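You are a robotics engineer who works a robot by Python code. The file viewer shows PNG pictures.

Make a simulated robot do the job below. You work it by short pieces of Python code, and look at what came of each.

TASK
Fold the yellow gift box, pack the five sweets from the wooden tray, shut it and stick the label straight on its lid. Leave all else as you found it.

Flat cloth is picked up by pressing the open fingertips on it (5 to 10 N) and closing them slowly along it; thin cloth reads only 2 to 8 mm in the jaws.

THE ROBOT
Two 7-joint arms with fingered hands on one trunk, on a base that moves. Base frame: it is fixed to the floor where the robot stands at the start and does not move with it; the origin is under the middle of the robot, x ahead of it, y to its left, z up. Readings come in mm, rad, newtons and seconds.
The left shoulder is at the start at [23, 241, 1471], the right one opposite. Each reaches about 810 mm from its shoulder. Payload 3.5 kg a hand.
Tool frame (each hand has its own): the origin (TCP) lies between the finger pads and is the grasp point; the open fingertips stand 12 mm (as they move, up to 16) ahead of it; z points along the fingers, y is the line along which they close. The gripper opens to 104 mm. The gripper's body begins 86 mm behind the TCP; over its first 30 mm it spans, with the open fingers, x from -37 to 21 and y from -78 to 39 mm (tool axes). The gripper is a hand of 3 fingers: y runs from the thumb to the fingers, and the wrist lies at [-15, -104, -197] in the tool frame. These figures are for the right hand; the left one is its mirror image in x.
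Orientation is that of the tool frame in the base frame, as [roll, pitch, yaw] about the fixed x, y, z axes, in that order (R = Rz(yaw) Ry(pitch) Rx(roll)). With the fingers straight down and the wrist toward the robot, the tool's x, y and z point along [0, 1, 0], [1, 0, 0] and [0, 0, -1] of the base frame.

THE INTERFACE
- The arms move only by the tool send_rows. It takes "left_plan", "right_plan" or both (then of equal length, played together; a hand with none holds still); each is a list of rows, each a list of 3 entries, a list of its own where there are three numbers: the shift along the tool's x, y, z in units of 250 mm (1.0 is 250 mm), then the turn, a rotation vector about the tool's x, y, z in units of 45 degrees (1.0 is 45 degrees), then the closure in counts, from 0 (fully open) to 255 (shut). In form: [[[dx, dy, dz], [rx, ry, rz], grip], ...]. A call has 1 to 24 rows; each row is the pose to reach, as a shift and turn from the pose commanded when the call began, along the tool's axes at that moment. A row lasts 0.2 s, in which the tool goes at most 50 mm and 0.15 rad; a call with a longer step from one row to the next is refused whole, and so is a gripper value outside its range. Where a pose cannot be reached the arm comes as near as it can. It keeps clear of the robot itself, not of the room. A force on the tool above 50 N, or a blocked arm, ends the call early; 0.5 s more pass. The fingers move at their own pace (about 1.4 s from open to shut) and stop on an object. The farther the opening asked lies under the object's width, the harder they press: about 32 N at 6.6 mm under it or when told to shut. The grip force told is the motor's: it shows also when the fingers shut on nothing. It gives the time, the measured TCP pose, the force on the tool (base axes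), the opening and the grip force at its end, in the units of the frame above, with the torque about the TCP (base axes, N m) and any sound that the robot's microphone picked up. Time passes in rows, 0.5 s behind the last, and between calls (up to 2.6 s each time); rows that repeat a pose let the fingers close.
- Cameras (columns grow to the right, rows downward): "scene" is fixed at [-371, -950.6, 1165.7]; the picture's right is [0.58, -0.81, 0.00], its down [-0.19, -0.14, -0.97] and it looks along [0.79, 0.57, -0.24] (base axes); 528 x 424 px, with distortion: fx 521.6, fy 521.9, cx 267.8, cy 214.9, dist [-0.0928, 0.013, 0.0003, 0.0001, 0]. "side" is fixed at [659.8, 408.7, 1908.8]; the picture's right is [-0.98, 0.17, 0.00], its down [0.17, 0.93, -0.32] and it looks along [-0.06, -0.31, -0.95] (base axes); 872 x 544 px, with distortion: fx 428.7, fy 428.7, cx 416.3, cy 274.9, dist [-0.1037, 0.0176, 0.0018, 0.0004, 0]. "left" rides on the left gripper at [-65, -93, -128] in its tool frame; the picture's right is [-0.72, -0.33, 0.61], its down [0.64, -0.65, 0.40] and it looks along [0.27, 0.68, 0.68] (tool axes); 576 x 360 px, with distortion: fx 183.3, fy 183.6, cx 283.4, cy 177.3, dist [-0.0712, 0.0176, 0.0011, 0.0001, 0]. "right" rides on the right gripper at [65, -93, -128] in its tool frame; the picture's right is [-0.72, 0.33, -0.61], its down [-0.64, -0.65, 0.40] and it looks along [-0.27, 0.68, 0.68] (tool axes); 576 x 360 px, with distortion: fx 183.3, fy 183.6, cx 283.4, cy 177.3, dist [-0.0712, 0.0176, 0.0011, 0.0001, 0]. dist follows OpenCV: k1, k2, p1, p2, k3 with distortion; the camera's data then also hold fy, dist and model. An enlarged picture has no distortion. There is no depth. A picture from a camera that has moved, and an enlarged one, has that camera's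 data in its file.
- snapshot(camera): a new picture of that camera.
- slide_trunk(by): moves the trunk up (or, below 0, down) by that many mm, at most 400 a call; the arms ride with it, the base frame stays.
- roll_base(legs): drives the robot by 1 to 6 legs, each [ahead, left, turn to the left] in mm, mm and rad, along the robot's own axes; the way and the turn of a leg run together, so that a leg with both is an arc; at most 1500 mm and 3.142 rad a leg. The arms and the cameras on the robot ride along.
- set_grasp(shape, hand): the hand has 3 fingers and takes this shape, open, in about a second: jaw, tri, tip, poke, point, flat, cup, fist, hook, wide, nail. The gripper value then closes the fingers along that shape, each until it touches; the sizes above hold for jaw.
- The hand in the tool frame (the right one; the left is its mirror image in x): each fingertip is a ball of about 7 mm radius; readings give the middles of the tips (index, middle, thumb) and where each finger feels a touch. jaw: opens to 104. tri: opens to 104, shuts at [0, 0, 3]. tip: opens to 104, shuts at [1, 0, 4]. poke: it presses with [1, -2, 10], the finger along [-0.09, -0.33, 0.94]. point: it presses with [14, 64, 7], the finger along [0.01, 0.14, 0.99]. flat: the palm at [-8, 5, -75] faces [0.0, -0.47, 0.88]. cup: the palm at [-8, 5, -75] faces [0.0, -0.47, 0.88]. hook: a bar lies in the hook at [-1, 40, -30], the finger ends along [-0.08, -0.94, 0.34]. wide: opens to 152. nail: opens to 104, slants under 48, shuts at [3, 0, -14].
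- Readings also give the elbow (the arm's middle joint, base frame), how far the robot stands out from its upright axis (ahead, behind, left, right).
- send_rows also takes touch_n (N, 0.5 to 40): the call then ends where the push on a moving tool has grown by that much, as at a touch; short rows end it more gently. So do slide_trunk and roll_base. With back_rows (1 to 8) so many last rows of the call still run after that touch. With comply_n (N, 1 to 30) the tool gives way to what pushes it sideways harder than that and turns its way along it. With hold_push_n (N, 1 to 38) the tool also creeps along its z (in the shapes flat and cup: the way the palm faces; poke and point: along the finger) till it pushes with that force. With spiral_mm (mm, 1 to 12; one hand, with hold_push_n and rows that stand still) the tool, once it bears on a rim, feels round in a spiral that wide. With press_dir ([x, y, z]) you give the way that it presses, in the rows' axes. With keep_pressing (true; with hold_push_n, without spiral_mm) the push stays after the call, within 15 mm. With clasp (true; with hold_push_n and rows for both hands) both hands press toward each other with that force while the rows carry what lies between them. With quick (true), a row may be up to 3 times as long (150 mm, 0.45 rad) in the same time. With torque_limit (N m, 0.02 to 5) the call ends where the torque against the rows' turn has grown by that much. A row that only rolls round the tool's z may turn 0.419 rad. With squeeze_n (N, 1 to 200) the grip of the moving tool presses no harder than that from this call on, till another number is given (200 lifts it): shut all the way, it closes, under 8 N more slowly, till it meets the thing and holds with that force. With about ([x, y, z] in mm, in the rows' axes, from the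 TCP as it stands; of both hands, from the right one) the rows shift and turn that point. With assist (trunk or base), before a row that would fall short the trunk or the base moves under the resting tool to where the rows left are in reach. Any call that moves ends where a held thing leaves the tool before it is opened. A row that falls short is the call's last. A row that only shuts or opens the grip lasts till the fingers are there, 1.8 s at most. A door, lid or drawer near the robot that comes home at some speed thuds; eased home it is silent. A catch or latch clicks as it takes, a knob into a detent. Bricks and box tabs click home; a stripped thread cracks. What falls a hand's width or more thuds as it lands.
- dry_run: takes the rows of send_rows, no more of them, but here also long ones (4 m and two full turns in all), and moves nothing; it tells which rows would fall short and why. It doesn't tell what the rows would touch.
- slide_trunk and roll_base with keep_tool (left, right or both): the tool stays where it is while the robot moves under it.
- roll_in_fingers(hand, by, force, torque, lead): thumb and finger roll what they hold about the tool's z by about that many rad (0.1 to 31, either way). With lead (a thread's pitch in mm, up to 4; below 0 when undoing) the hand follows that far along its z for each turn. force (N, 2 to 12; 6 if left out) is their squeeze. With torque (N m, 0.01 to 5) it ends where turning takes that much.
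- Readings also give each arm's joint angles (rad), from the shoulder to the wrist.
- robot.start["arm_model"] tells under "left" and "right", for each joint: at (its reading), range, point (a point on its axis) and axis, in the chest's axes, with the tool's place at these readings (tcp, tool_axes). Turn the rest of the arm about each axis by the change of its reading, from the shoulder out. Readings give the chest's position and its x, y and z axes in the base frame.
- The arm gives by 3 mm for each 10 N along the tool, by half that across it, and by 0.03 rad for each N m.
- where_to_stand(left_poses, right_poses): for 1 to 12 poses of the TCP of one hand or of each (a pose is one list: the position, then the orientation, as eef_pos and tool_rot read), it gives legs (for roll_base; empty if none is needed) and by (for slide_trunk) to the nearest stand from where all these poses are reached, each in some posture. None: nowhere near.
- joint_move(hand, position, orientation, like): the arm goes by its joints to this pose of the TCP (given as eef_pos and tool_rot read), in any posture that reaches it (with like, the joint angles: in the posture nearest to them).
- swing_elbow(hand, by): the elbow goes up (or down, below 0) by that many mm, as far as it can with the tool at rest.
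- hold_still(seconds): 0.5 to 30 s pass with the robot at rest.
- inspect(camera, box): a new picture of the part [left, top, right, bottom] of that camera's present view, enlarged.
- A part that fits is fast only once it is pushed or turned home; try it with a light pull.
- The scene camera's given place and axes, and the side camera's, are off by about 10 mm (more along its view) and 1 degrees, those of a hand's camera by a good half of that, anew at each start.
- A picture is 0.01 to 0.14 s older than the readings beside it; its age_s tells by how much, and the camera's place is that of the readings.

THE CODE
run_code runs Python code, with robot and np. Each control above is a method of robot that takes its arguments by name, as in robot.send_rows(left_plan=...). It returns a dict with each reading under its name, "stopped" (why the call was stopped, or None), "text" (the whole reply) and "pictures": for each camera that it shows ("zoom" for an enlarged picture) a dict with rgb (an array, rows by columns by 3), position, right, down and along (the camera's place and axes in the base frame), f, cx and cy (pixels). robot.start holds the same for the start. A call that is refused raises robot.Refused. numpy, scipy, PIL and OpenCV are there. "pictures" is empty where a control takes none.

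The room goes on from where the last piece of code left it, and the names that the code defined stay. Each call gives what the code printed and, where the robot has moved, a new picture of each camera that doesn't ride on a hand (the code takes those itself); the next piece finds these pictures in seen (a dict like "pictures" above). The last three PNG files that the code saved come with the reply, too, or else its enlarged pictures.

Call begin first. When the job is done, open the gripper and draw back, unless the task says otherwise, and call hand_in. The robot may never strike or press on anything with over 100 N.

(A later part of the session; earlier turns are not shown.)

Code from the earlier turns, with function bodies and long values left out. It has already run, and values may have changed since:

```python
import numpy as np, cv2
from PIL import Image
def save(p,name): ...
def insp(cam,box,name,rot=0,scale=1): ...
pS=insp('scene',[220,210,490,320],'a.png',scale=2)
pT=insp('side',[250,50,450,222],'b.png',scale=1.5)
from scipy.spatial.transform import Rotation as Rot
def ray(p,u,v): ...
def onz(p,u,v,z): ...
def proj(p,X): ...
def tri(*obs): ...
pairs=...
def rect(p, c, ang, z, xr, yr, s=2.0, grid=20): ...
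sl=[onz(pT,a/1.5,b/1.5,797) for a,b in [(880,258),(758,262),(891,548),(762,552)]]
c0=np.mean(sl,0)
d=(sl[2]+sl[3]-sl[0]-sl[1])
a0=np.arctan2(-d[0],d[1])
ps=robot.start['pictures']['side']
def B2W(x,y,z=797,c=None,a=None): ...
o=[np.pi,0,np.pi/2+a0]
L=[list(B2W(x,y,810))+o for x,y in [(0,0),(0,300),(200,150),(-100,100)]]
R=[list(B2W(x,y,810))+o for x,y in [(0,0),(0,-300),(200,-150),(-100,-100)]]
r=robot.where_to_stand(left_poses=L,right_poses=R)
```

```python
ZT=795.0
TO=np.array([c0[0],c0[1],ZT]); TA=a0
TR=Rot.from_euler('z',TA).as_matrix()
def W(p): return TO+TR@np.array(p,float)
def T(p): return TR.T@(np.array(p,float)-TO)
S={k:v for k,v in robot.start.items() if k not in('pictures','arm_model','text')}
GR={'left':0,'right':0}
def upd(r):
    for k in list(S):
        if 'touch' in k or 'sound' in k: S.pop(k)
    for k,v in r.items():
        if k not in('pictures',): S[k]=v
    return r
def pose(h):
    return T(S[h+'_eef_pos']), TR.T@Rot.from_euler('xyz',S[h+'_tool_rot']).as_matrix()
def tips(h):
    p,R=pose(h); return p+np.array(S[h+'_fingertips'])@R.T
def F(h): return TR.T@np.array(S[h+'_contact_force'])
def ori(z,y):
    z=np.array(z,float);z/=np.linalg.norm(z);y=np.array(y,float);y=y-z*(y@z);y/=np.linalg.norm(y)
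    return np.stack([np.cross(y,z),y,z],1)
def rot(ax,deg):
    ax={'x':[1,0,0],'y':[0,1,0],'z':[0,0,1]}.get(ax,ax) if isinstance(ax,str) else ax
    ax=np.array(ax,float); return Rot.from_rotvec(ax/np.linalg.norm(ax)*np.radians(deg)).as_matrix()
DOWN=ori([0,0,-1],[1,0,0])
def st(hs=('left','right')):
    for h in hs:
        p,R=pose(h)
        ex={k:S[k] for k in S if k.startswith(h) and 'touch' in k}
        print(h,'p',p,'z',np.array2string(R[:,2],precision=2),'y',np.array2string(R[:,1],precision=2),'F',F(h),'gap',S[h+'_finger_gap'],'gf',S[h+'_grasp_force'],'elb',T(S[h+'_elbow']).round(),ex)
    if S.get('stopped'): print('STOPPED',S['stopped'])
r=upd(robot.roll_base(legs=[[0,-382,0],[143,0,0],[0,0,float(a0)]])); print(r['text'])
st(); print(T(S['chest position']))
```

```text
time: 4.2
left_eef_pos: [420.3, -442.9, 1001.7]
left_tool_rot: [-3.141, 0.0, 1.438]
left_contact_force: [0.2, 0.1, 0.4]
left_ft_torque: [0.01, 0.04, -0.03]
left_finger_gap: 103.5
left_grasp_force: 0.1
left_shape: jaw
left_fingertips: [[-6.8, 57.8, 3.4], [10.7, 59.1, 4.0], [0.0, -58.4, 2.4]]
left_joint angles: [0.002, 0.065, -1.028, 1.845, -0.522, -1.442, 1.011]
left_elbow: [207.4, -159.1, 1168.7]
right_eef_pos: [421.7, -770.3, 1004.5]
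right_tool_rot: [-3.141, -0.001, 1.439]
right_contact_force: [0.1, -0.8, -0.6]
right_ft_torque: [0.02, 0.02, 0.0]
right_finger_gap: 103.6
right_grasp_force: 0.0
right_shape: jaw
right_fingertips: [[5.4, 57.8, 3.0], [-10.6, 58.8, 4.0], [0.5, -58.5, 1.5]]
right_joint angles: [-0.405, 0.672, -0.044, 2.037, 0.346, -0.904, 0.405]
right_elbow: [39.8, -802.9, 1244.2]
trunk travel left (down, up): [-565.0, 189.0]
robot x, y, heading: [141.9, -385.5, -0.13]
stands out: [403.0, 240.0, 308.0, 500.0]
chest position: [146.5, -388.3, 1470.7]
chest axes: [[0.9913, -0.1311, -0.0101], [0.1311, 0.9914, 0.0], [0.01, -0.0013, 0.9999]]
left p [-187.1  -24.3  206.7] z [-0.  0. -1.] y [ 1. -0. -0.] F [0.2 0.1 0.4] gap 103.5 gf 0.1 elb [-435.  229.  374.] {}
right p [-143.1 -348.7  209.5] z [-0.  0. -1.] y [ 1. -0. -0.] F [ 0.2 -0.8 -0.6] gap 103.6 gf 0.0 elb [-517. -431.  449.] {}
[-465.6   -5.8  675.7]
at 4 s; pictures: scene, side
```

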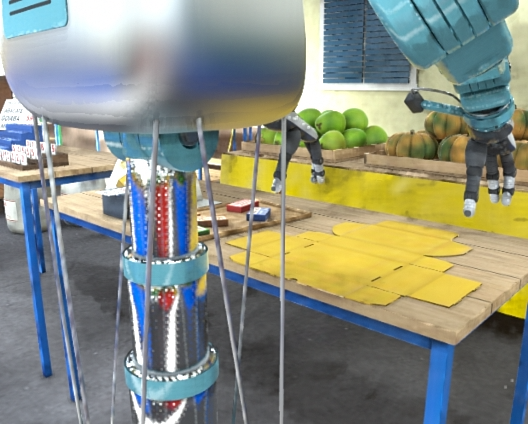

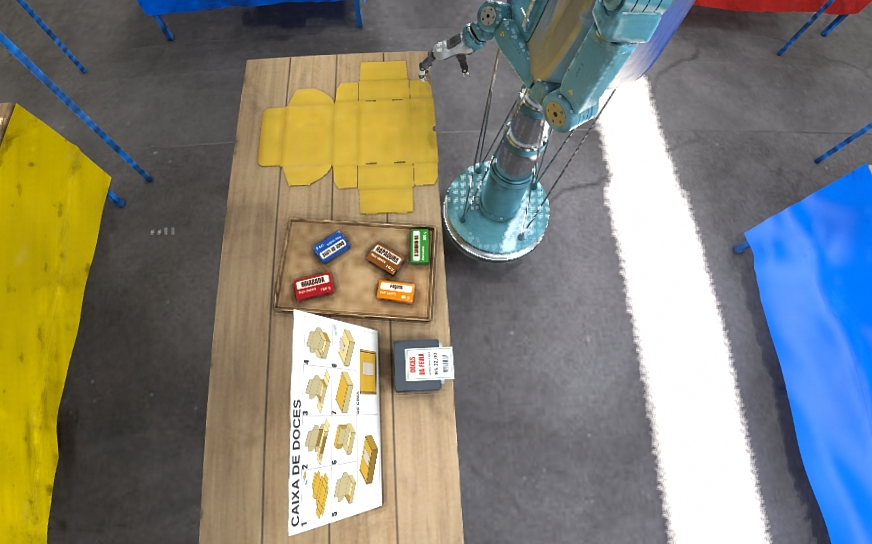

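```python
from scipy.spatial.transform import Slerp
def interp(a,b,t):
    rv=Rot.from_matrix(a[1].T@b[1]).as_rotvec()
    return (a[0]+(b[0]-a[0])*t, a[1]@Rot.from_rotvec(rv*t).as_matrix())
def mkrows(ref,ps,gs):
    p0,R0=ref
    return [[(R0.T@(p-p0)/250).tolist(),(Rot.from_matrix(R0.T@R).as_rotvec()/(np.pi/4)).tolist(),float(g)] for (p,R),g in zip(ps,gs)]
def expand(paths,step,ang,start=None):
    # paths: hand -> list of (p,R[,g]); same length for both hands
    cur={h:(start[h] if start else pose(h)) for h in paths}; g={h:GR[h] for h in paths}
    out={h:[] for h in paths}; gs={h:[] for h in paths}
    n=len(next(iter(paths.values())))
    for i in range(n):
        k=1; tg={}
        for h in paths:
            w=paths[h][i]
            p=cur[h][0] if w[0] is None else np.array(w[0],float); R=cur[h][1] if w[1] is None else w[1]
            tg[h]=(p,R)
            if len(w)>2 and w[2] is not None: g[h]=w[2]
            k=max(k,int(np.ceil(np.linalg.norm(p-cur[h][0])/step-1e-6)),int(np.ceil(Rot.from_matrix(cur[h][1].T@R).magnitude()/ang-1e-6)))
        for h in paths:
            for j in range(1,k+1): out[h].append(interp(cur[h],tg[h],j/k)); gs[h].append(g[h])
            cur[h]=tg[h]
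    return out,gs
def go(L=None,R=None,step=35,ang=0.13,dry=False,hold=0,quiet=False,**kw):
    paths={}
    for h,v in(('left',L),('right',R)):
        if v is not None: paths[h]=v if isinstance(v,list) else [v]
    out,gs=expand(paths,step,ang)
    for h in paths:
        out[h]+= [out[h][-1]]*hold; gs[h]+=[gs[h][-1]]*hold
    n=len(next(iter(out.values()))); ref={h:pose(h) for h in paths}
    if dry:
        idx=sorted(set(np.linspace(0,n-1,min(n,24)).round().astype(int)))
        r=robot.dry_run(**{h+'_plan':mkrows(ref[h],[out[h][i] for i in idx],[gs[h][i] for i in idx]) for h in paths}); print(r['text']); return r
    nch=int(np.ceil(n/24)); sz=int(np.ceil(n/nch))
    for i in range(0,n,sz):
        r=upd(robot.send_rows(**{h+'_plan':mkrows(ref[h],out[h][i:i+sz],gs[h][i:i+sz]) for h in paths},**kw))
        for h in paths: ref[h]=out[h][min(i+sz,n)-1]; GR[h]=gs[h][min(i+sz,n)-1]
        if r['stopped']: break
    if not quiet:
        st(paths)
        if r.get('sound'): print('SOUND',r['sound'])
        ex=[l for l in r['text'].split('\n') if l.split(':')[0] not in BASEKEYS and 'touch' not in l.split(':')[0]]
        if ex: print('  >>',' | '.join(ex))
    return r
BASEKEYS=set(robot.start.keys())
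r=go(L=((-100,150,260),DOWN),R=((-100,-150,260),DOWN))
r=upd(robot.slide_trunk(by=-180,keep_tool='both')); print(r['text']); st()
print(list(r['pictures']))
```

```text
left p [-99.8 148.1 261.7] z [-0.  0. -1.] y [ 1. -0. -0.] F [-0.4  0.2  0.3] gap 103.5 gf 0.0 elb [-402.  353.  402.] {}
right p [-102.1 -148.3  261.6] z [-0.  0. -1.] y [ 1. -0. -0.] F [-0.3  0.1 -0.7] gap 103.6 gf 0.2 elb [-439. -295.  380.] {}
  >> left joints allow a turn about the tool's z of: [4.189, -1.222] | right joints allow a turn about the tool's z of: [0.524, -4.189]
time: 8.5
left_eef_pos: [529.1, -283.1, 1057.1]
left_tool_rot: [-3.141, 0.0, 1.437]
left_contact_force: [-0.6, -1.2, -0.1]
left_ft_torque: [0.0, 0.01, 0.01]
left_finger_gap: 103.5
left_grasp_force: 0.0
left_shape: jaw
left_fingertips: [[-6.8, 57.8, 3.4], [10.7, 59.1, 4.0], [0.0, -58.4, 2.4]]
left_joint angles: [0.34, 0.41, -0.56, 2.445, 0.143, -1.922, 0.719]
left_elbow: [327.4, -65.0, 1075.8]
right_eef_pos: [488.4, -577.9, 1057.8]
right_tool_rot: [-3.141, -0.001, 1.439]
right_contact_force: [0.1, -0.3, -0.4]
right_ft_torque: [0.02, 0.01, -0.01]
right_finger_gap: 103.6
right_grasp_force: 0.0
right_shape: jaw
right_fingertips: [[5.4, 57.8, 3.0], [-10.6, 58.8, 4.0], [0.5, -58.5, 1.5]]
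right_joint angles: [0.22, 0.127, -0.44, 2.431, -0.098, -1.95, 0.412]
right_elbow: [221.1, -668.1, 1046.3]
right hand out of reach, approached as far as the arm can: row 1
trunk travel left (down, up): [-430.0, 324.0]
robot x, y, heading: [141.9, -385.5, -0.132]
stands out: [445.0, 240.0, 418.0, 334.0]
chest position: [157.9, -389.7, 1337.3]
chest axes: [[0.9903, -0.1313, -0.0459], [0.1314, 0.9913, 0.0], [0.0455, -0.006, 0.9989]]
left p [-100.   148.3  262.1] z [-0.  0. -1.] y [ 1. -0. -0.] F [-0.4 -1.3 -0.1] gap 103.5 gf 0.0 elb [-328.  338.  281.] {}
right p [-102.  -149.3  262.8] z [-0.  0. -1.] y [ 1. -0. -0.] F [ 0.1 -0.3 -0.4] gap 103.6 gf 0.0 elb [-355. -273.  251.] {}
[]
at 9 s; pictures: scene, side
```

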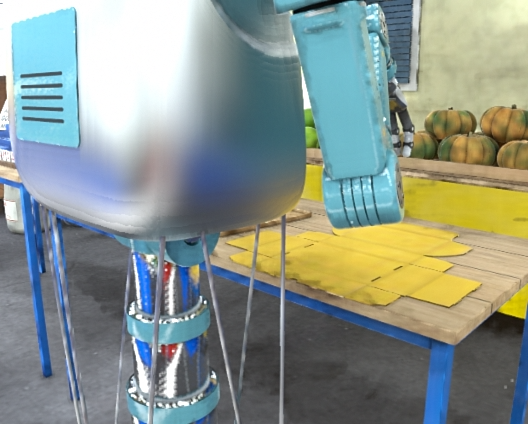

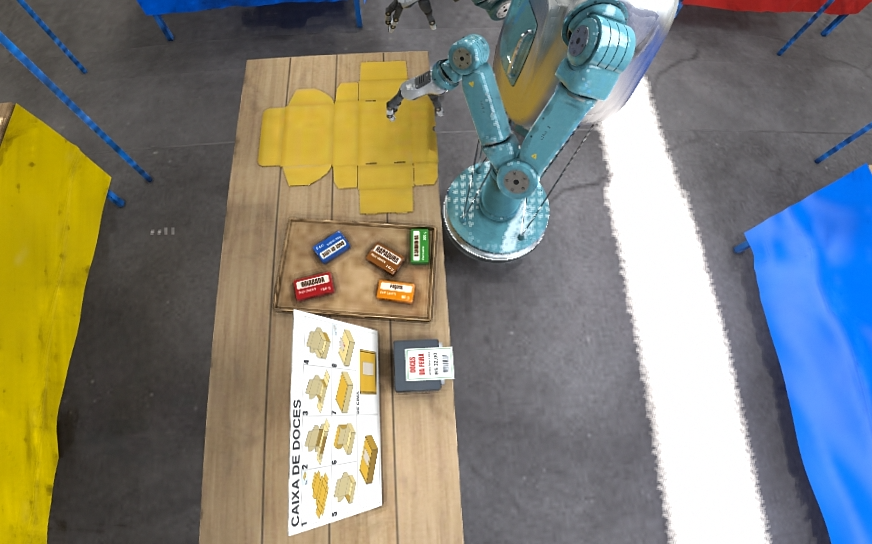

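```python
def snap(cam,name=None,scale=2):
    p=robot.snapshot(camera=cam)['pictures'][cam]
    if name:
        im=Image.fromarray(p['rgb']); im.resize((im.width*scale,im.height*scale),Image.LANCZOS).save(name)
    return p
go(L=((-40,130,110),DOWN),R=((-40,-130,110),DOWN))
pl=snap('left','a.png'); pr=snap('right','b.png')
for i in range(4):
    r=upd(robot.hold_still(seconds=0.5)); print(pose('left')[0],pose('right')[0],S['robot x, y, heading'],F('left'),F('right'))
z5=[[0,0,0],[0,0,0],0]
for i in range(3):
  for s in (1,-1):
    r=upd(robot.send_rows(left_plan=[[[0,0,-s*0.08],[0,0,0],0]],right_plan=[[[0,0,-s*0.08],[0,0,0],0]])); print(pose('left')[0],pose('right')[0],S['robot x, y, heading'],T(S['chest position']))
```

```text
left p [-43.2 130.9 107.3] z [-0.  0. -1.] y [ 1. -0. -0.] F [-0.3  0.3  0.2] gap 103.4 gf 0.1 elb [-358.  327.  261.] {}
right p [ -40.2 -128.   108.5] z [-0. -0. -1.] y [ 1. -0. -0.] F [0.  0.6 0.7] gap 103.8 gf 0.1 elb [-370. -297.  247.] {}
  >> left joints allow a turn about the tool's z of: [3.84, -1.047] | right joints allow a turn about the tool's z of: [0.698, -3.84]
[-43.1 131.1 107.5] [ -40.  -128.   108.8] [141.9, -385.5, -0.132] [ 0.7  0.1 -0.7] [-0.1  0.2  0. ]
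[-43.1 131.1 107.4] [ -39.9 -128.1  108.8] [141.9, -385.5, -0.132] [-0.4  0.1 -0.4] [-0.7 -0.1  0. ]
[-43.1 131.1 107.5] [ -39.9 -128.1  108.8] [141.9, -385.5, -0.132] [-0.5 -0.2 -0.4] [0.4 0.3 0.3]
[-43.1 131.1 107.4] [ -39.9 -128.1  108.8] [141.9, -385.5, -0.132] [-0.3  0.2 -0.4] [-0.2 -0.6 -0.9]
[-40.8 131.3 128. ] [ -40.9 -128.8  128.6] [141.9, -385.5, -0.132] [-453.5   -6.1  540.4]
[-39.5 131.6 108.6] [ -41.3 -127.8  108.2] [141.9, -385.5, -0.132] [-453.6   -6.1  540.3]
[-41.7 130.4 127.3] [ -41.6 -130.5  126.7] [141.9, -385.5, -0.132] [-453.6   -6.1  540.3]
[-40.4 130.6 106.8] [ -40.5 -128.   106.6] [141.9, -385.5, -0.132] [-453.6   -6.1  540.3]
[-40.  131.7 128.1] [ -40.3 -126.9  128. ] [141.9, -385.5, -0.132] [-453.5   -6.   540.3]
[-41.  132.6 107.5] [ -40.8 -129.3  108.1] [141.9, -385.5, -0.132] [-453.7   -6.   540.7]
at 16 s; pictures: scene, side, a.png, b.png
```

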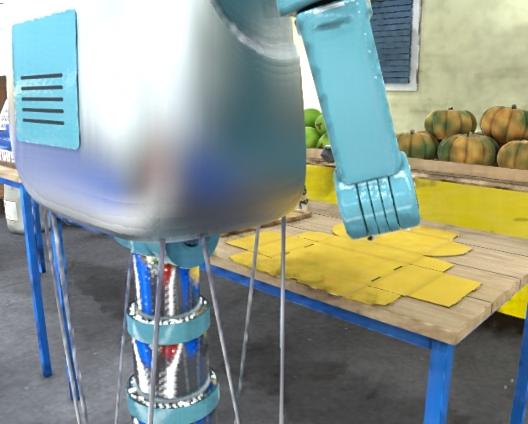

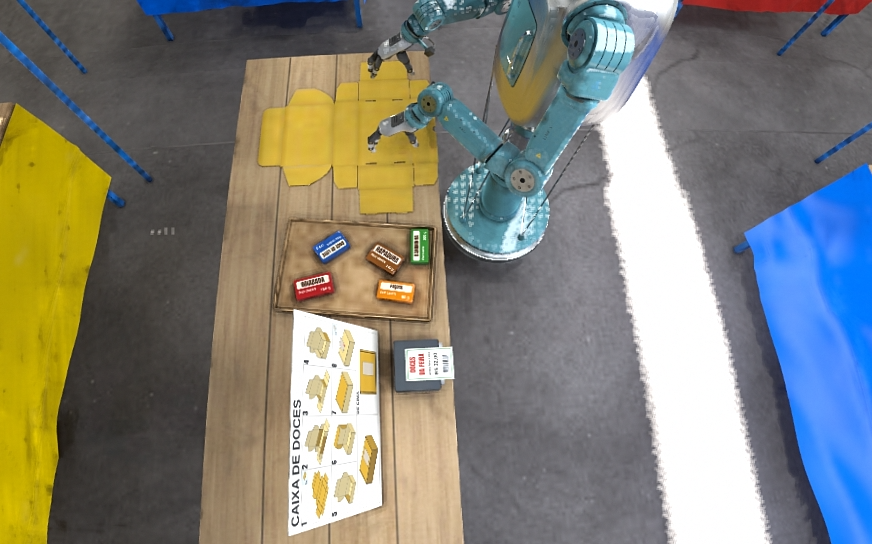

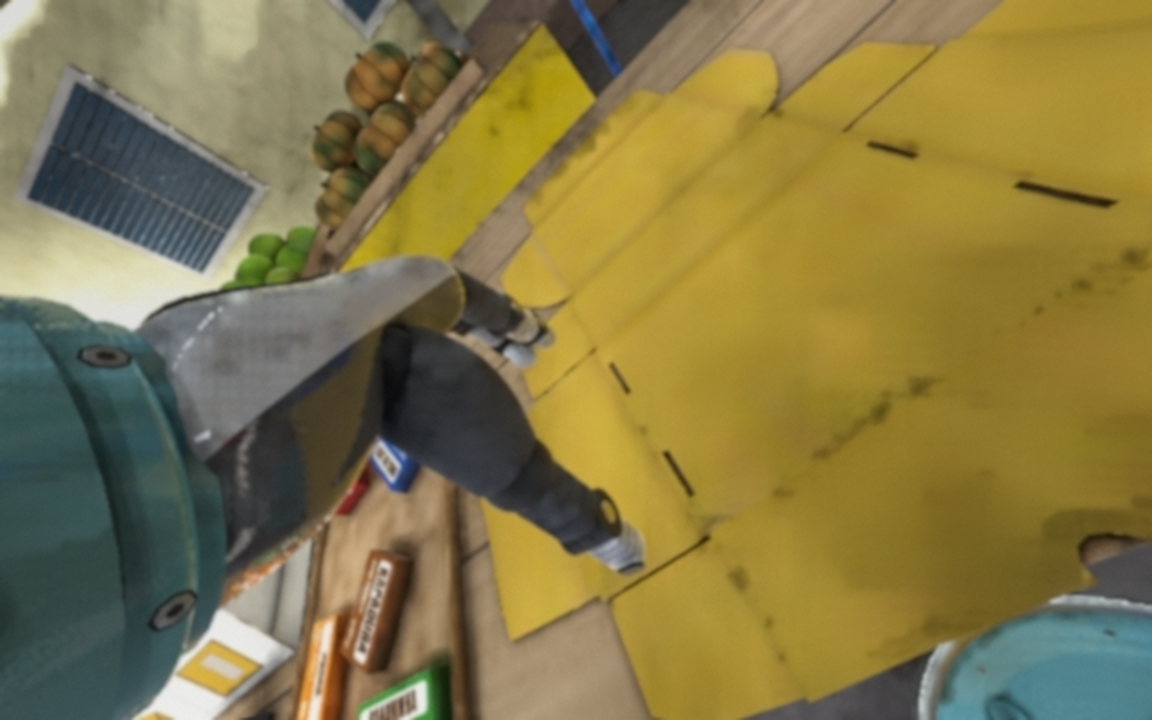

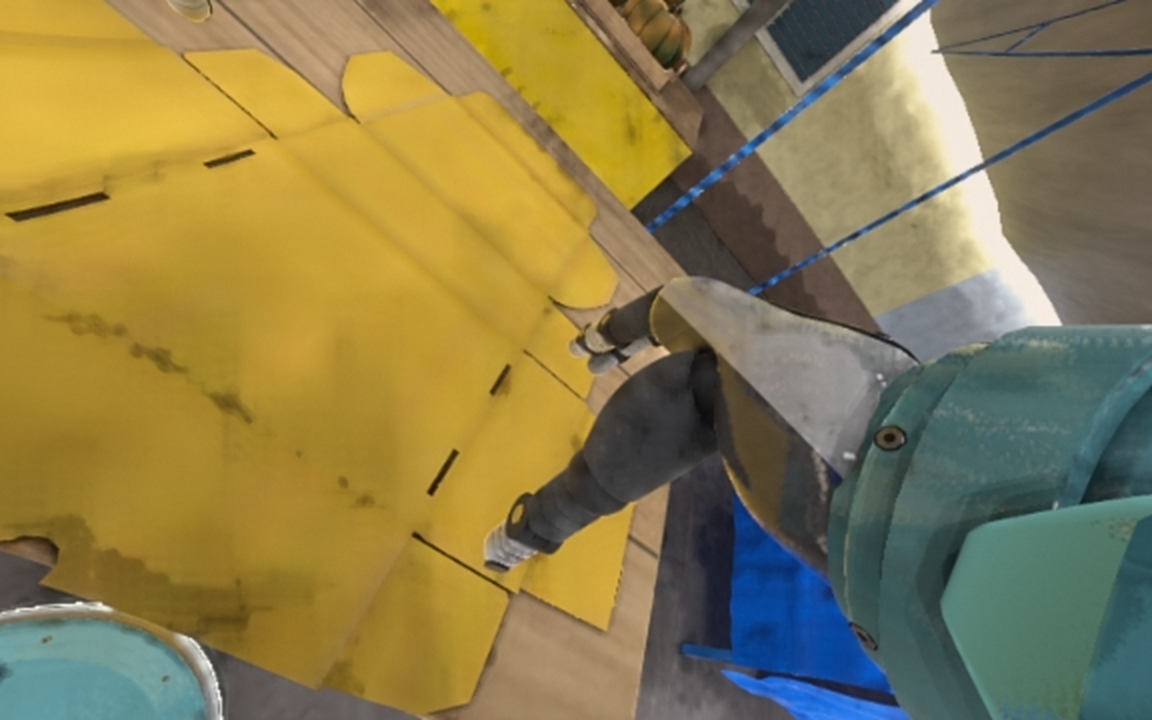

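```python
meas=pose
def meas(h):
    return T(S[h+'_eef_pos']), TR.T@Rot.from_euler('xyz',S[h+'_tool_rot']).as_matrix()
CMD={'left':(np.array([-40.9,131.3,107.7]),meas('left')[1]),'right':(np.array([-40.7,-128.4,108.0]),meas('right')[1])}
def pose(h): return CMD[h]
def tips(h):
    p,R=meas(h); return p+np.array(S[h+'_fingertips'])@R.T
def est(h):
    p,R=meas(h); f=R.T@F(h)
    if np.linalg.norm(f)<1.8: f=f*0
    return p-R@(f*np.array([.15,.15,.3])),R
def sync(h,force=False):
    e=est(h); c=CMD[h]
    d=np.linalg.norm(e[0]-c[0]); da=Rot.from_matrix(c[1].T@e[1]).magnitude()
    if force or d>4.5 or da>0.04:
        if not force: print('   resync',h,(e[0]-c[0]).round(1),round(da,3))
        CMD[h]=e
    elif np.linalg.norm(F(h))<2: CMD[h]=interp(c,e,0.25)
def st(hs=('left','right')):
    for h in hs:
        p,R=meas(h)
        ex={k[len(h)+1:]:S[k] for k in S if k.startswith(h) and 'touch' in k}
        print(h[0].upper(),'p',p,'z',np.array2string(R[:,2],precision=2),'y',np.array2string(R[:,1],precision=2),'F',F(h),'gap',S[h+'_finger_gap'],'gf',S[h+'_grasp_force'],'elbz',T(S[h+'_elbow'])[2].round(),ex if ex else '')
    if S.get('stopped'): print('STOPPED',S['stopped'])
def extra(r):
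    ex=[l for l in r['text'].split('\n') if l.split(':')[0] not in BASEKEYS and 'touch' not in l.split(':')[0][:14] and 'joints allow' not in l]
    if ex: print('  >>',' | '.join(ex))
def go(L=None,R=None,step=35,ang=0.13,dry=False,hold=0,quiet=False,**kw):
    paths={}
    for h,v in(('left',L),('right',R)):
        if v is not None: paths[h]=v if isinstance(v,list) else [v]
    out,gs=expand(paths,step,ang)
    for h in paths:
        out[h]+= [out[h][-1]]*hold; gs[h]+=[gs[h][-1]]*hold
    n=len(next(iter(out.values()))); ref={h:pose(h) for h in paths}
    if dry:
        idx=sorted(set(np.linspace(0,n-1,min(n,24)).round().astype(int)))
        r=robot.dry_run(**{h+'_plan':mkrows(ref[h],[out[h][i] for i in idx],[gs[h][i] for i in idx]) for h in paths}); print('DRY',r['text']); return r
    nch=int(np.ceil(n/24)); sz=int(np.ceil(n/nch))
    for i in range(0,n,sz):
        r=upd(robot.send_rows(**{h+'_plan':mkrows(ref[h],out[h][i:i+sz],gs[h][i:i+sz]) for h in paths},**kw))
        for h in paths: ref[h]=out[h][min(i+sz,n)-1]; GR[h]=gs[h][min(i+sz,n)-1]
        if r['stopped'] or 'out of reach' in r['text']: break
    for h in paths:
        CMD[h]=ref[h]; sync(h,force=bool(r['stopped']) or 'hold_push_n' in kw or 'comply_n' in kw)
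    if not quiet or r['stopped']: st(paths)
    extra(r)
    return r
SL=np.array([[-43.5,120,2],[43.5,120,2],[-43.5,-120,2],[43.5,-120,2]])
def slots(p,name=None):
    res={}
    g=p['rgb'][:,:,0].astype(float)
    for i,s in enumerate(SL):
        e=proj(p,[W(s+[-30,0,0]),W(s+[30,0,0]),W(s)])
        if (W(s)-p['position'])@p['along']<50: continue
        if e[:,0].min()<8 or e[:,1].min()<8 or e[:,0].max()>g.shape[1]-8 or e[:,1].max()>g.shape[0]-8: continue
        im=rect(p,W(s),TA,ZT+2,(-32,32),(-20,20),s=4,grid=0).astype(float)[:,:,0]
        bg=np.median(im); m=(im<bg*0.62).astype(np.uint8)
        n,lab,stt,cen=cv2.connectedComponentsWithStats(m)
        c=[j for j in range(1,n) if 110<stt[j,3]<150 and stt[j,2]<34]
        if len(c)!=1: continue
        u,v=cen[c[0]]; X=s+[32-v/4,20-u/4,0]
        res[i]=proj(p,W(X))[0]
    return res
CAL=[]
def calshot():
    for h in('left','right'):
        p=snap(h); s=slots(p); CAL.append((h,p,s)); print(h,{i:T(onz(p,*uv,ZT+2))[:2].round(1).tolist() for i,uv in s.items()})
for (x,y,z,yaw,pit) in [(-40,130,110,0,0),(-60,130,40,0,0),(-20,130,180,0,0),(20,130,100,30,0),(0,140,120,50,0),(0,150,100,0,-20),(-40,120,120,20,15)]:
    go(L=((x,y,z),rot('z',-yaw)@rot('y',pit)@DOWN),R=((x,-y,z),rot('z',yaw)@rot('y',pit)@DOWN),quiet=True)
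    calshot()
```

```text
left {0: [-46.7, 127.9], 1: [41.1, 128.5], 3: [42.9, -115.5]}
right {1: [32.4, 117.4], 2: [-49.1, -115.8], 3: [35.0, -114.7]}
left {0: [-43.9, 127.6], 3: [46.2, -119.3]}
right {1: [28.9, 114.4], 2: [-51.2, -115.0], 3: [31.0, -113.7]}
left {0: [-47.6, 127.2], 3: [41.0, -115.3]}
right {1: [30.9, 117.1], 2: [-51.0, -116.0], 3: [34.3, -115.0]}
left {0: [-46.6, 123.3], 1: [42.0, 123.8], 2: [-45.5, -120.3]}
right {0: [-51.4, 116.4], 1: [31.2, 116.5], 2: [-49.6, -114.8], 3: [33.8, -113.8]}
left {0: [-48.6, 119.7], 1: [41.1, 119.9]}
right {0: [-52.9, 118.8], 2: [-50.1, -113.4], 3: [33.9, -112.4]}
left {0: [-44.6, 128.0], 1: [44.9, 128.8]}
right {2: [-46.2, -117.3], 3: [38.0, -116.2]}
left {0: [-47.3, 125.0], 1: [39.2, 125.6], 2: [-44.9, -116.0], 3: [41.7, -116.0]}
right {0: [-54.9, 117.3], 1: [29.0, 117.8], 2: [-52.6, -115.6], 3: [31.2, -114.6]}
at 26 s; pictures: scene, side
```

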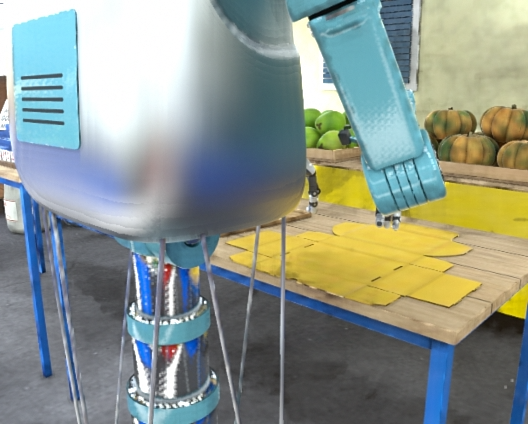

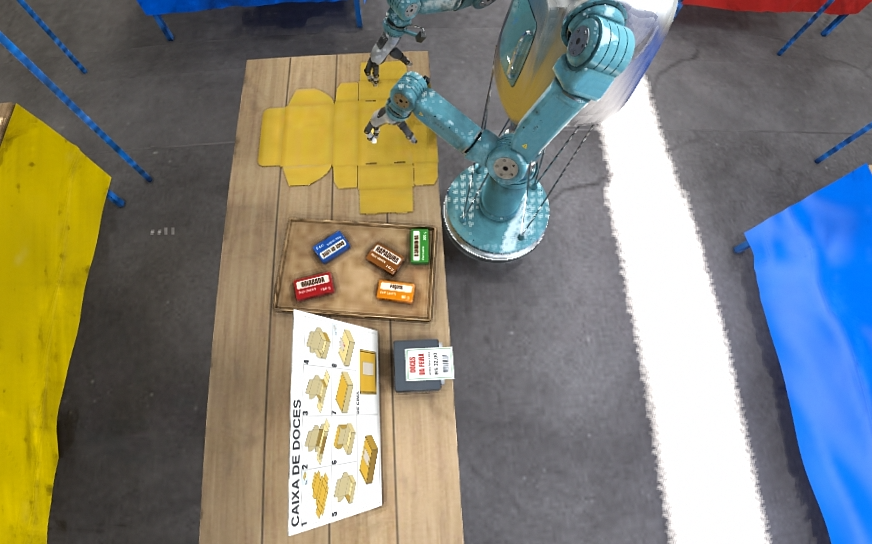

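```python
go(L=((0,90,40),DOWN),R=((0,-130,60),DOWN),quiet=True)
r=go(L=((0,90,0),DOWN),step=4,touch_n=3); print(tips('left')); print(r['text'])
r=upd(robot.hold_still(seconds=0.6)); st(['left']); print(tips('left'))
go(L=((0,130,60),DOWN),R=((0,-90,40),DOWN),quiet=True)
r=go(R=((0,-90,0),DOWN),step=4,touch_n=3); print(tips('right'))
r=upd(robot.hold_still(seconds=0.6)); st(['right']); print(tips('right'))
go(R=((0,-130,60),DOWN),quiet=True)
```

```text
L p [ 0.2 91.3 19. ] z [ 0.   -0.01 -1.  ] y [ 1. -0.  0.] F [ 0.  -0.2  0.8] gap 103.4 gf 0.1 elbz 255.0 {'touch': [None, [10.2, 62.4, 12.2], None]}
STOPPED stopped in row 8 (left hand): the force on the tool changed by as much as was asked; the commanded pose now lies on the row's line, as far along as the tool got
  >> stopped in row 8 (left hand): the force on the tool changed by as much as was asked; the commanded pose now lies on the row's line, as far along as the tool got
[[ 58.   84.3  15.7]
 [ 59.3 101.8  15. ]
 [-58.2  91.4  16.5]]
time: 29.1
left_eef_pos: [621.0, -352.7, 814.0]
left_tool_rot: [3.14, 0.005, 1.438]
left_contact_force: [0.0, -0.2, 0.8]
left_ft_torque: [0.0, -0.06, 0.0]
left_finger_gap: 103.4
left_grasp_force: 0.1
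left_shape: jaw
left_fingertips: [[-6.8, 57.8, 3.4], [10.7, 59.1, 4.0], [0.0, -58.4, 2.4]]
left_touch: [-, [10.2, 62.4, 12.2], -]
left_joint angles: [0.321, 0.166, -0.698, 1.414, -0.136, -1.026, 0.78]
left_elbow: [315.9, -136.0, 1050.1]
right_eef_pos: [592.6, -572.9, 856.2]
right_tool_rot: [-3.14, 0.003, 1.444]
right_contact_force: [0.4, 0.2, -0.6]
right_ft_torque: [0.0, 0.0, 0.01]
right_finger_gap: 103.8
right_grasp_force: 0.0
right_shape: jaw
right_fingertips: [[5.4, 57.8, 3.0], [-10.6, 58.8, 4.0], [0.5, -58.5, 1.5]]
right_joint angles: [0.279, 0.202, -0.588, 1.595, -0.073, -1.141, 0.639]
right_elbow: [231.4, -686.5, 1047.2]
left joints allow a turn about the tool's z of: [1.745, -0.698]
trunk travel left (down, up): [-430.0, 324.0]
robot x, y, heading: [141.9, -385.5, -0.132]
stands out: [547.0, 240.0, 344.0, 355.0]
chest position: [158.3, -390.2, 1335.3]
chest axes: [[0.9902, -0.1313, -0.0471], [0.1315, 0.9913, 0.0], [0.0467, -0.0062, 0.9989]]
stopped in row 8 (left hand): the force on the tool changed by as much as was asked; the commanded pose now lies on the row's line, as far along as the tool got
L p [ 0.3 91.4 19.1] z [ 0.   -0.01 -1.  ] y [ 1. -0.  0.] F [0.1 0.3 1.3] gap 103.4 gf 0.0 elbz 255.0 {'touch': [None, [8.9, 62.0, 12.0], None]}
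[[ 58.1  84.4  15.8]
 [ 59.4 101.9  15.1]
 [-58.1  91.5  16.6]]
R p [  0.7 -90.8  18.1] z [ 0. -0. -1.] y [1.   0.01 0.  ] F [ 0.7 -0.   0.7] gap 103.8 gf 0.0 elbz 259.0 {'touch': [None, [-6.5, 61.6, 11.7], None]}
STOPPED stopped in row 7 (right hand): the force on the tool changed by as much as was asked; the commanded pose now lies on the row's line, as far along as the tool got
  >> stopped in row 7 (right hand): the force on the tool changed by as much as was asked; the commanded pose now lies on the row's line, as far along as the tool got
[[  58.5  -85.1   15.2]
 [  59.6 -101.1   14.3]
 [ -57.8  -90.6   16.4]]
R p [  0.9 -90.9  18.2] z [ 0. -0. -1.] y [1.   0.01 0.  ] F [-0.8 -0.6 -0.5] gap 103.8 gf 0.0 elbz 259.0 {'touch': [None, [-7.2, 61.5, 12.2], None]}
[[  58.7  -85.2   15.3]
 [  59.8 -101.1   14.3]
 [ -57.6  -90.7   16.6]]
at 34 s; pictures: scene, side
```

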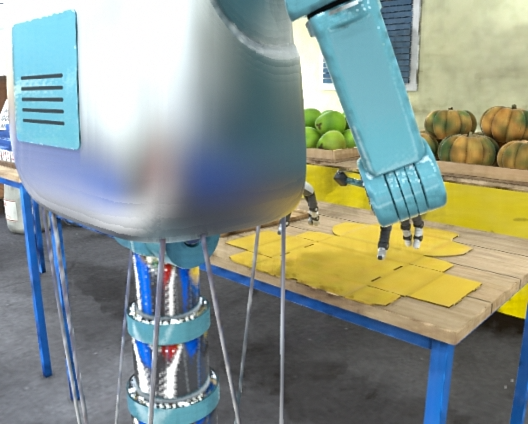

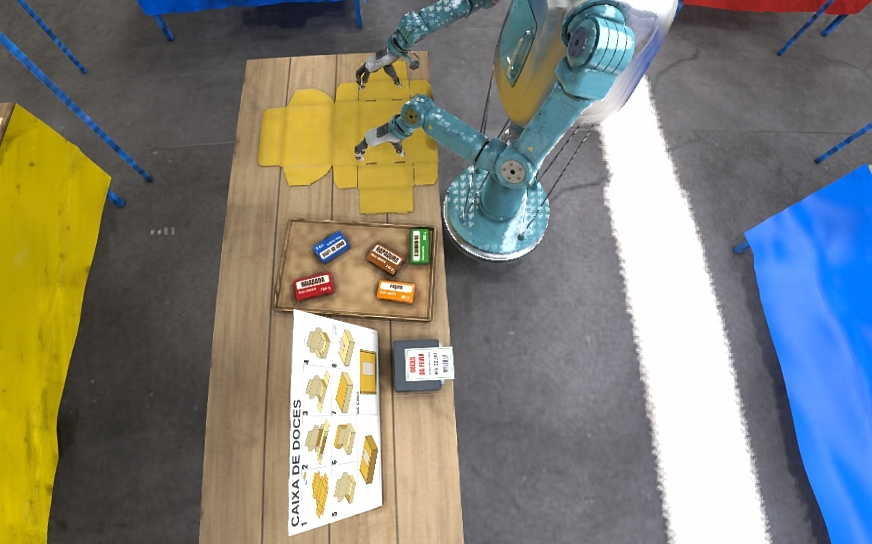

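```python
from scipy.optimize import least_squares
def corr(p,x):
    q=dict(p); Rm=np.stack([p['right'],p['down'],p['along']],1)
    U,_,Vt=np.linalg.svd(Rm); Rm=U@Vt
    q['position']=p['position']+Rm@x[:3]; Rn=Rm@Rot.from_rotvec(x[3:6]).as_matrix()
    q['right'],q['down'],q['along']=Rn[:,0],Rn[:,1],Rn[:,2]; return q
def slotW(x):
    sg=np.sign(SL[:,:2]); P=np.c_[sg*x[3:5],np.full(4,6.6)]
    P=P@rot('z',np.degrees(x[2])).T+[x[0],x[1],0]
    return np.array([TO+TR@q for q in P])
def f(x):
    P=slotW(x[12:17]); res=[]
    for k,(h,p,s) in enumerate(CAL):
        nz=x[17+6*k:23+6*k]
        q=corr(corr(p,x[:6] if h=='left' else x[6:12]),nz)
        for i,uv in s.items(): res+=list((proj(q,P[i])[0]-uv)/0.35)
        res+=list(nz[:3]/0.8)+list(nz[3:]/0.002)
    for o in(0,6): res+=list(x[o:o+3]/4)+list(x[o+3:o+6]/0.01)
    return np.array(res)
x0=np.zeros(17+6*len(CAL)); x0[15:17]=[43.5,120]
sol=least_squares(f,x0); x=sol.x
print(np.sqrt(np.mean(sol.fun**2)),x[:3],np.degrees(x[3:6]),x[6:9],np.degrees(x[9:12]),x[12:14],np.degrees(x[14]),x[15:17])
CC={'left':x[:6].copy(),'right':x[6:12].copy()}; SW=slotW(x[12:17]); xb=x[12:17].copy()
# fixed cameras
obsS={k:(np.array(a)/2,np.array(b)/1.5) for k,(a,b) in pairs.items()}
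names=['slotLn','slotLf','slotRn','slotRf']; free=[k for k in pairs if k not in names and k not in('notch',)]
def f2(y):
    qs=corr(pS,y[:6]);qt=corr(pT,y[6:12]);res=[]
    for i,k in enumerate(names): res+=list((proj(qs,SW[i])[0]-obsS[k][0])/.5)+list((proj(qt,SW[i])[0]-obsS[k][1])/.5)
    for j,k in enumerate(free):
        X=y[12+3*j:15+3*j]; res+=list((proj(qs,X)[0]-obsS[k][0])/1)+list((proj(qt,X)[0]-obsS[k][1])/1)+[(X[2]-(798 if k=='tablecorner' else 802))/2]
    for o in(0,6): res+=list(y[o:o+3]/[7,7,12])+list(y[o+3:o+6]/0.012)
    return np.array(res)
y0=np.r_[np.zeros(12),np.concatenate([tri((pS,*obsS[k][0]),(pT,*obsS[k][1]))[0] for k in free])]
s2=least_squares(f2,y0); y=s2.x; print(np.sqrt(np.mean(s2.fun**2)),y[:3],np.degrees(y[3:6]),y[6:9],np.degrees(y[9:12]))
CC['scene']=y[:6].copy();CC['side']=y[6:12].copy()
# new table frame on the blank centre
oldW={h:(W(CMD[h][0]),TR@CMD[h][1]) for h in CMD}
TO=np.r_[SW.mean(0)[:2],800.]; ZT=800.; TA=a0+xb[2]; TR=Rot.from_euler('z',TA).as_matrix()
for h in CMD: CMD[h]=(T(oldW[h][0]),TR.T@oldW[h][1])
print(TO,np.degrees(TA)); 
for j,k in enumerate(free): print(k,T(y[12+3*j:15+3*j]))
def snap(cam,name=None,scale=2):
    p=corr(robot.snapshot(camera=cam)['pictures'][cam],CC[cam])
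    if name:
        im=Image.fromarray(p['rgb']); im.resize((int(im.width*scale),int(im.height*scale)),Image.LANCZOS).save(name)
    return p
def insp(cam,box,name=None,scale=1):
    p=corr(robot.inspect(camera=cam,box=[int(b) for b in box])['pictures']['zoom'],CC[cam])
    if name:
        im=Image.fromarray(p['rgb']); im.resize((int(im.width*scale),int(im.height*scale)),Image.LANCZOS).save(name)
    return p
pT2=corr(pT,CC['side'])
Image.fromarray(rect(pT2,TO,TA,801.6,(-180,420),(-340,320))).save('a.png')
```

```text
0.48894805113263295 [ 4.2  3.1 -3.8] [ 0.1  0.  -0.1] [  2.9  -1.8 -11.2] [0.1 0.2 0.3] [-10.5   4.8] 0.3394638380700842 [ 43.  119.1]
0.33287919851371073 [-4.  -2.1  9.5] [-0.  -0.1 -0. ] [2.  2.8 2.3] [ 0.2  0.5 -0.5]
[ 599.2 -437.1  800. ] -7.138140975462496
tablecorner [-154.2 -333.4   -2.6]
Rflap near [ -75.7 -286.     2. ]
Rflap far [  75.5 -285.9    1.4]
Lflap near [-75.  285.3   0.6]
Lflap far [ 75.8 285.6   1.3]
dustR [ 287.8 -183.2    1.2]
at 34 s; pictures: a.png
```

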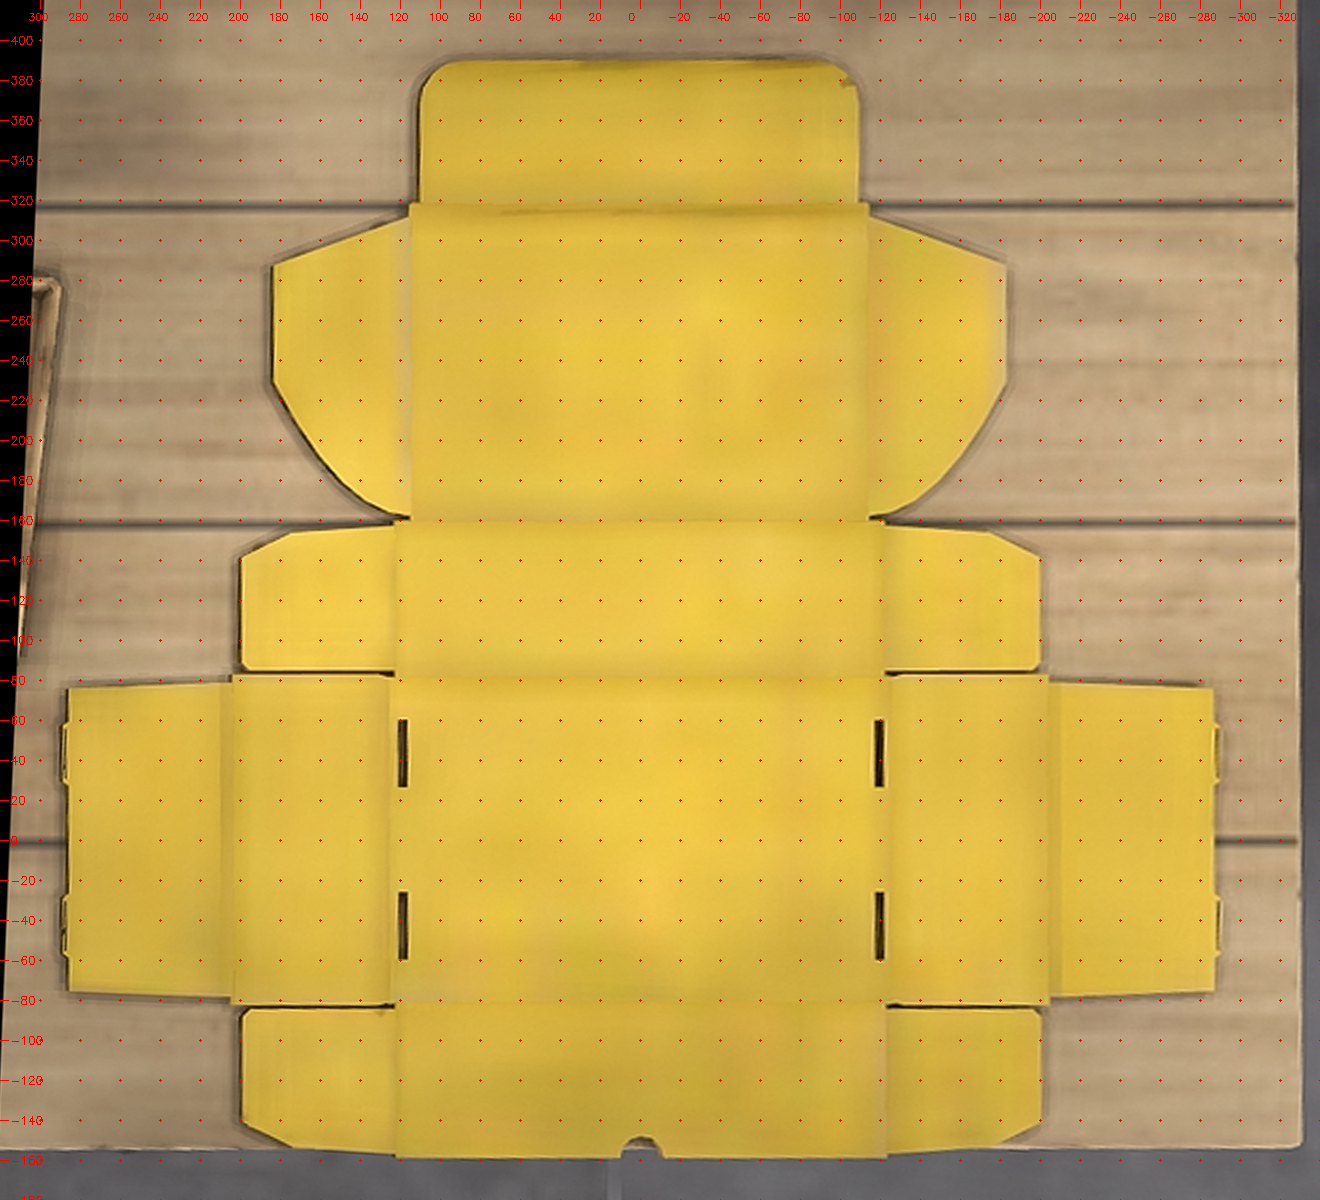

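```python
def shape(h,s):
    r=upd(robot.set_grasp(shape=s,hand=h)); GR[h]=0; extra(r); return r
def look(cam,P,size,name=None,scale=1):
    p=snap(cam); c=proj(p,W(P))[0]; d=np.linalg.norm(W(P)-p['position'])
    H,Wd=p['rgb'].shape[:2]; hw=max(size/2/d*p['f'],12); hh=hw*H/Wd
    b=[max(0,c[0]-hw),max(0,c[1]-hh),min(Wd,c[0]+hw),min(H,c[1]+hh)]
    return insp(cam,b,name,scale)
go(L=((0,130,100),DOWN),R=((0,-200,80),DOWN),quiet=True)
shape('right','nail'); print(S['right_fingertips'],S['right_finger_gap'])
for g in (100,140,160,180,220,255,160):
    go(R=(None,None,g),quiet=True); print(g,S['right_finger_gap'],S['right_fingertips'])
look('scene',(0,-200,90),260,'a.png',2)
look('right',(0,-200,75),160,'b.png',1.5)
look('right',(-60,-280,0),160,'c.png',1.5)
```

```text
[[1.6, 57.8, 2.7], [-9.0, -3.7, -44.8], [0.5, -58.5, 1.5]] 103.0
  >> left_mean force: [0.24, -0.13, 0.08] | right_mean force: [0.16, 0.01, 0.04]
100 62.8 [[-0.9, 35.8, -2.0], [-9.0, -3.9, -47.8], [0.8, -37.3, -2.9]]
  >> left_mean force: [-0.24, 0.16, 0.18] | right_mean force: [0.25, -0.22, 0.0]
140 43.9 [[0.6, 28.9, -14.1], [-9.0, -3.9, -47.8], [0.6, -29.0, -13.7]]
  >> left_mean force: [0.11, -0.03, 0.2] | right_mean force: [-0.23, -0.08, 0.03]
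160 36.8 [[2.4, 24.8, -13.7], [-8.0, -3.6, -47.2], [1.8, -26.3, -14.8]]
  >> left_mean force: [0.06, -0.11, 0.03] | right_mean force: [0.01, 0.28, 0.01]
180 29.1 [[1.3, 22.2, -13.0], [-8.0, -3.6, -47.2], [1.9, -21.9, -15.8]]
  >> left_mean force: [-0.23, -0.1, -0.22] | right_mean force: [0.25, -0.04, 0.03]
220 14.0 [[2.7, 12.8, -13.3], [-8.0, -3.6, -47.2], [2.0, -14.9, -16.1]]
  >> left_mean force: [-0.08, 0.0, 0.26] | right_mean force: [-0.16, 0.06, 0.03]
255 0.2 [[6.0, 2.8, -14.1], [-8.0, -4.7, -47.8], [1.2, -7.2, -14.9]]
  >> left_mean force: [-0.12, 0.09, -0.08] | right_mean force: [0.03, -0.06, 0.01]
160 38.4 [[2.3, 26.9, -14.7], [-8.9, -3.5, -46.8], [0.9, -26.6, -15.1]]
at 44 s; pictures: scene, side, a.png, b.png, c.png
```

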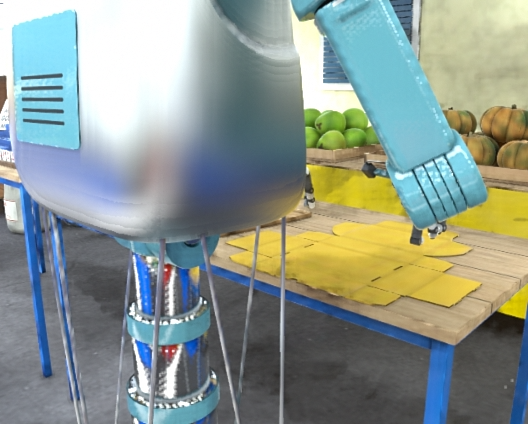

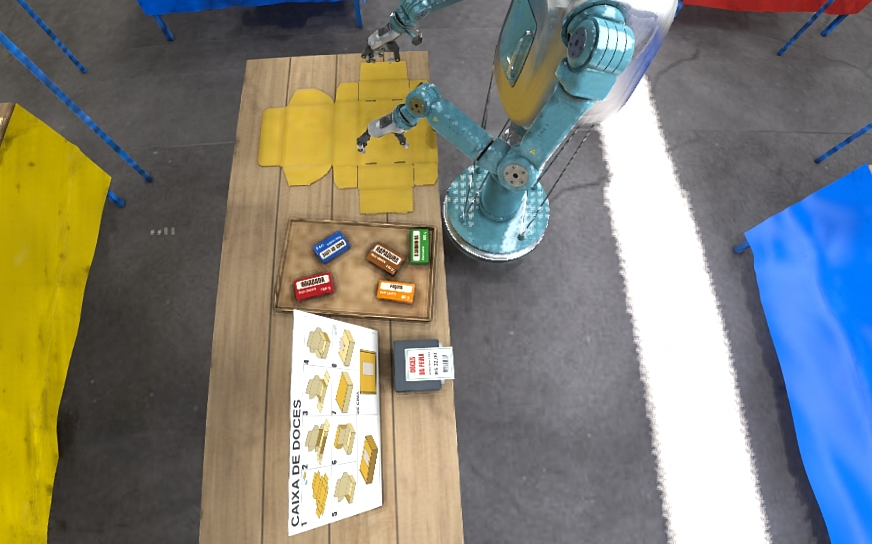

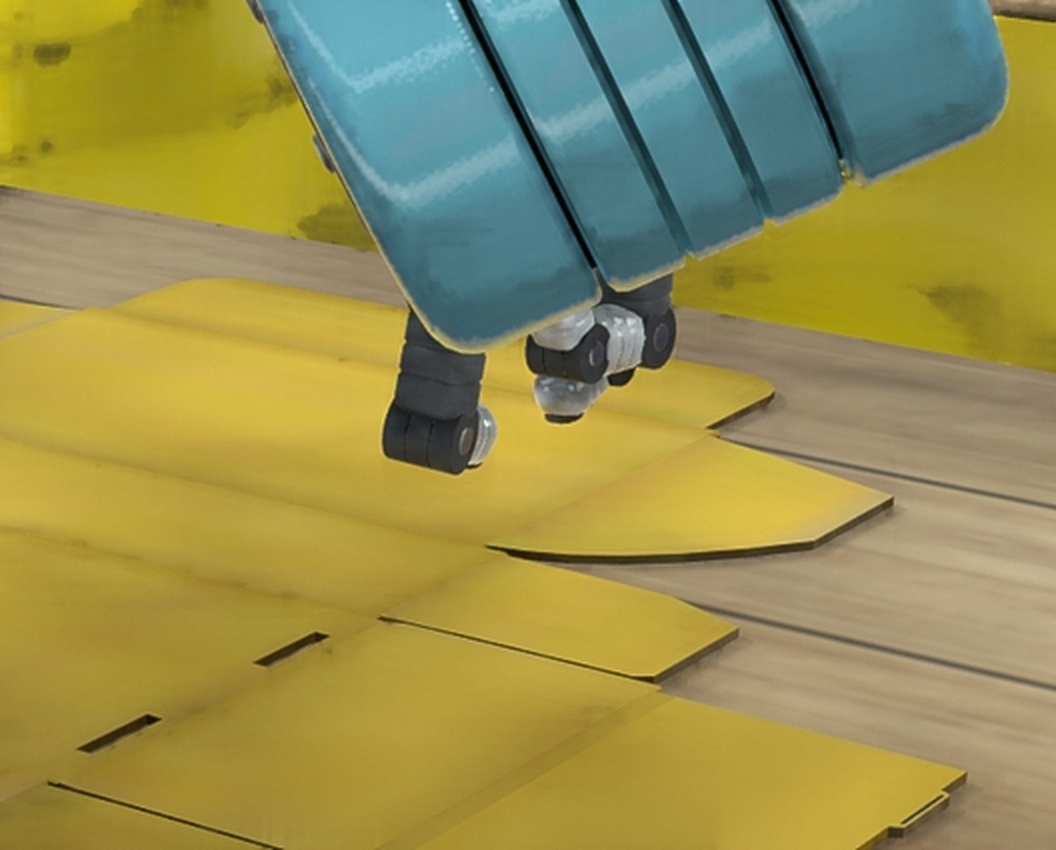

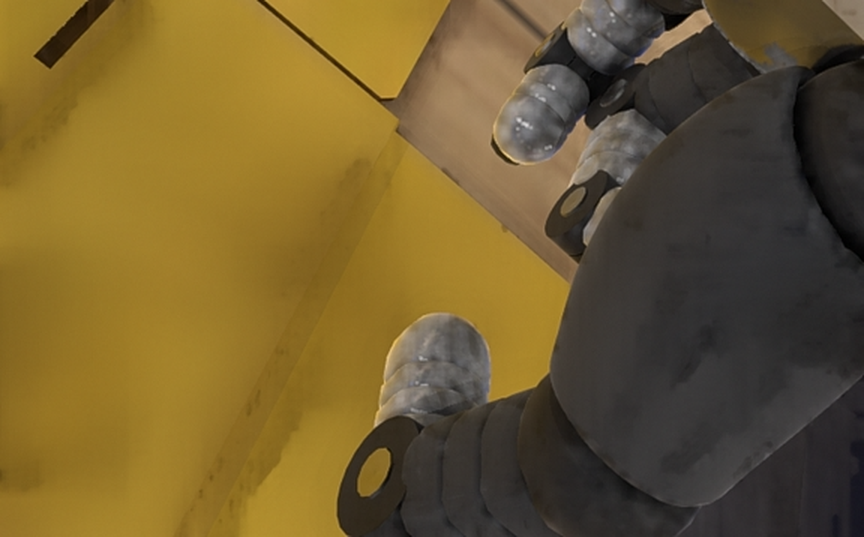

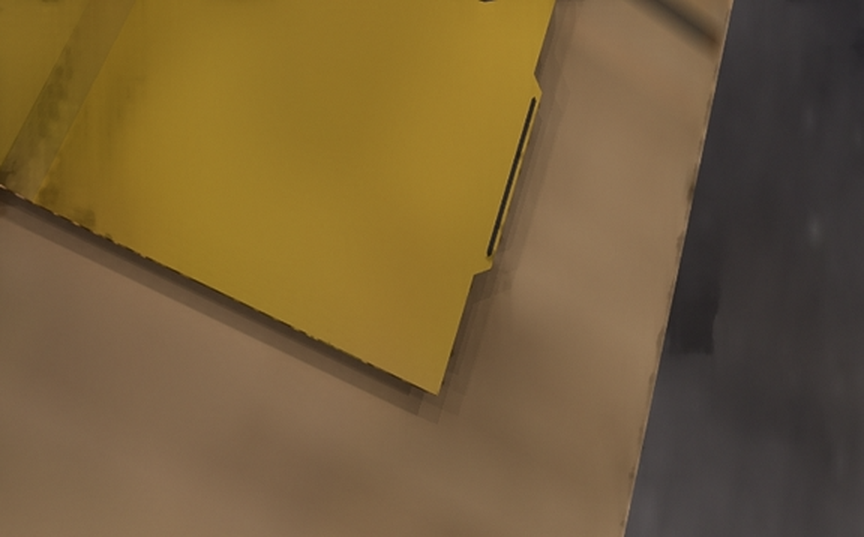

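```python
go(R=((0,-300,130),DOWN),quiet=True)
def yawR(d,R=DOWN): return rot('z',d)@R
RH=yawR(-60)@rot('x',0.8)
go(L=((10,20,40),RH),quiet=True)
go(L=((10,20,8),RH),step=6,touch_n=3)
p=pose('left')[0]
go(L=(p+[0,0,-3],RH),hold=2); print(tips('left'))
p=pose('left')[0]
go(L=(p+[-30,-70,0],RH),step=8); print(tips('left'))
pz=insp('side',[250,40,470,222]); Image.fromarray(rect(pz,TO,TA,801.6,(-240,420),(-420,320),s=1.4)).save('a.png')
```

```text
L p [10.3 20.5 16.5] z [-0.01  0.01 -1.  ] y [ 0.51 -0.86 -0.02] F [-0.1  0.6  1.2] gap 103.6 gf 0.1 elbz 293.0 {'touch': [None, [8.3, 62.5, 12.5], None]}
STOPPED stopped in row 6 (left hand): the force on the tool changed by as much as was asked; the commanded pose now lies on the row's line, as far along as the tool got
  >> stopped in row 6 (left hand): the force on the tool changed by as much as was asked; the commanded pose now lies on the row's line, as far along as the tool got
L p [ 9.8 20.1 15.3] z [-0.    0.01 -1.  ] y [ 0.5  -0.87 -0.01] F [-0.4  1.6  4.8] gap 103.5 gf 0.0 elbz 293.0 {'touch': [None, [8.9, 61.3, 11.0], None]}
  >> left_mean force: [-0.35, 1.56, 4.43] | right_mean force: [-0.47, -0.57, 0.09]
[[ 32.6 -33.5  11.3]
 [ 47.6 -24.3  10.7]
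 [-19.1  70.8  13.5]]
L p [-20.3 -49.7  15. ] z [ 0.    0.01 -1.  ] y [ 0.5  -0.87 -0.01] F [1.1 1.6 3. ] gap 104.0 gf 0.1 elbz 279.0 {'touch': [None, [8.8, 61.9, 12.7], None]}
[[   2.6 -103.2   11.2]
 [  19.3  -95.4   10. ]
 [ -49.5    0.9   13. ]]
at 53 s; pictures: scene, side, a.png
```

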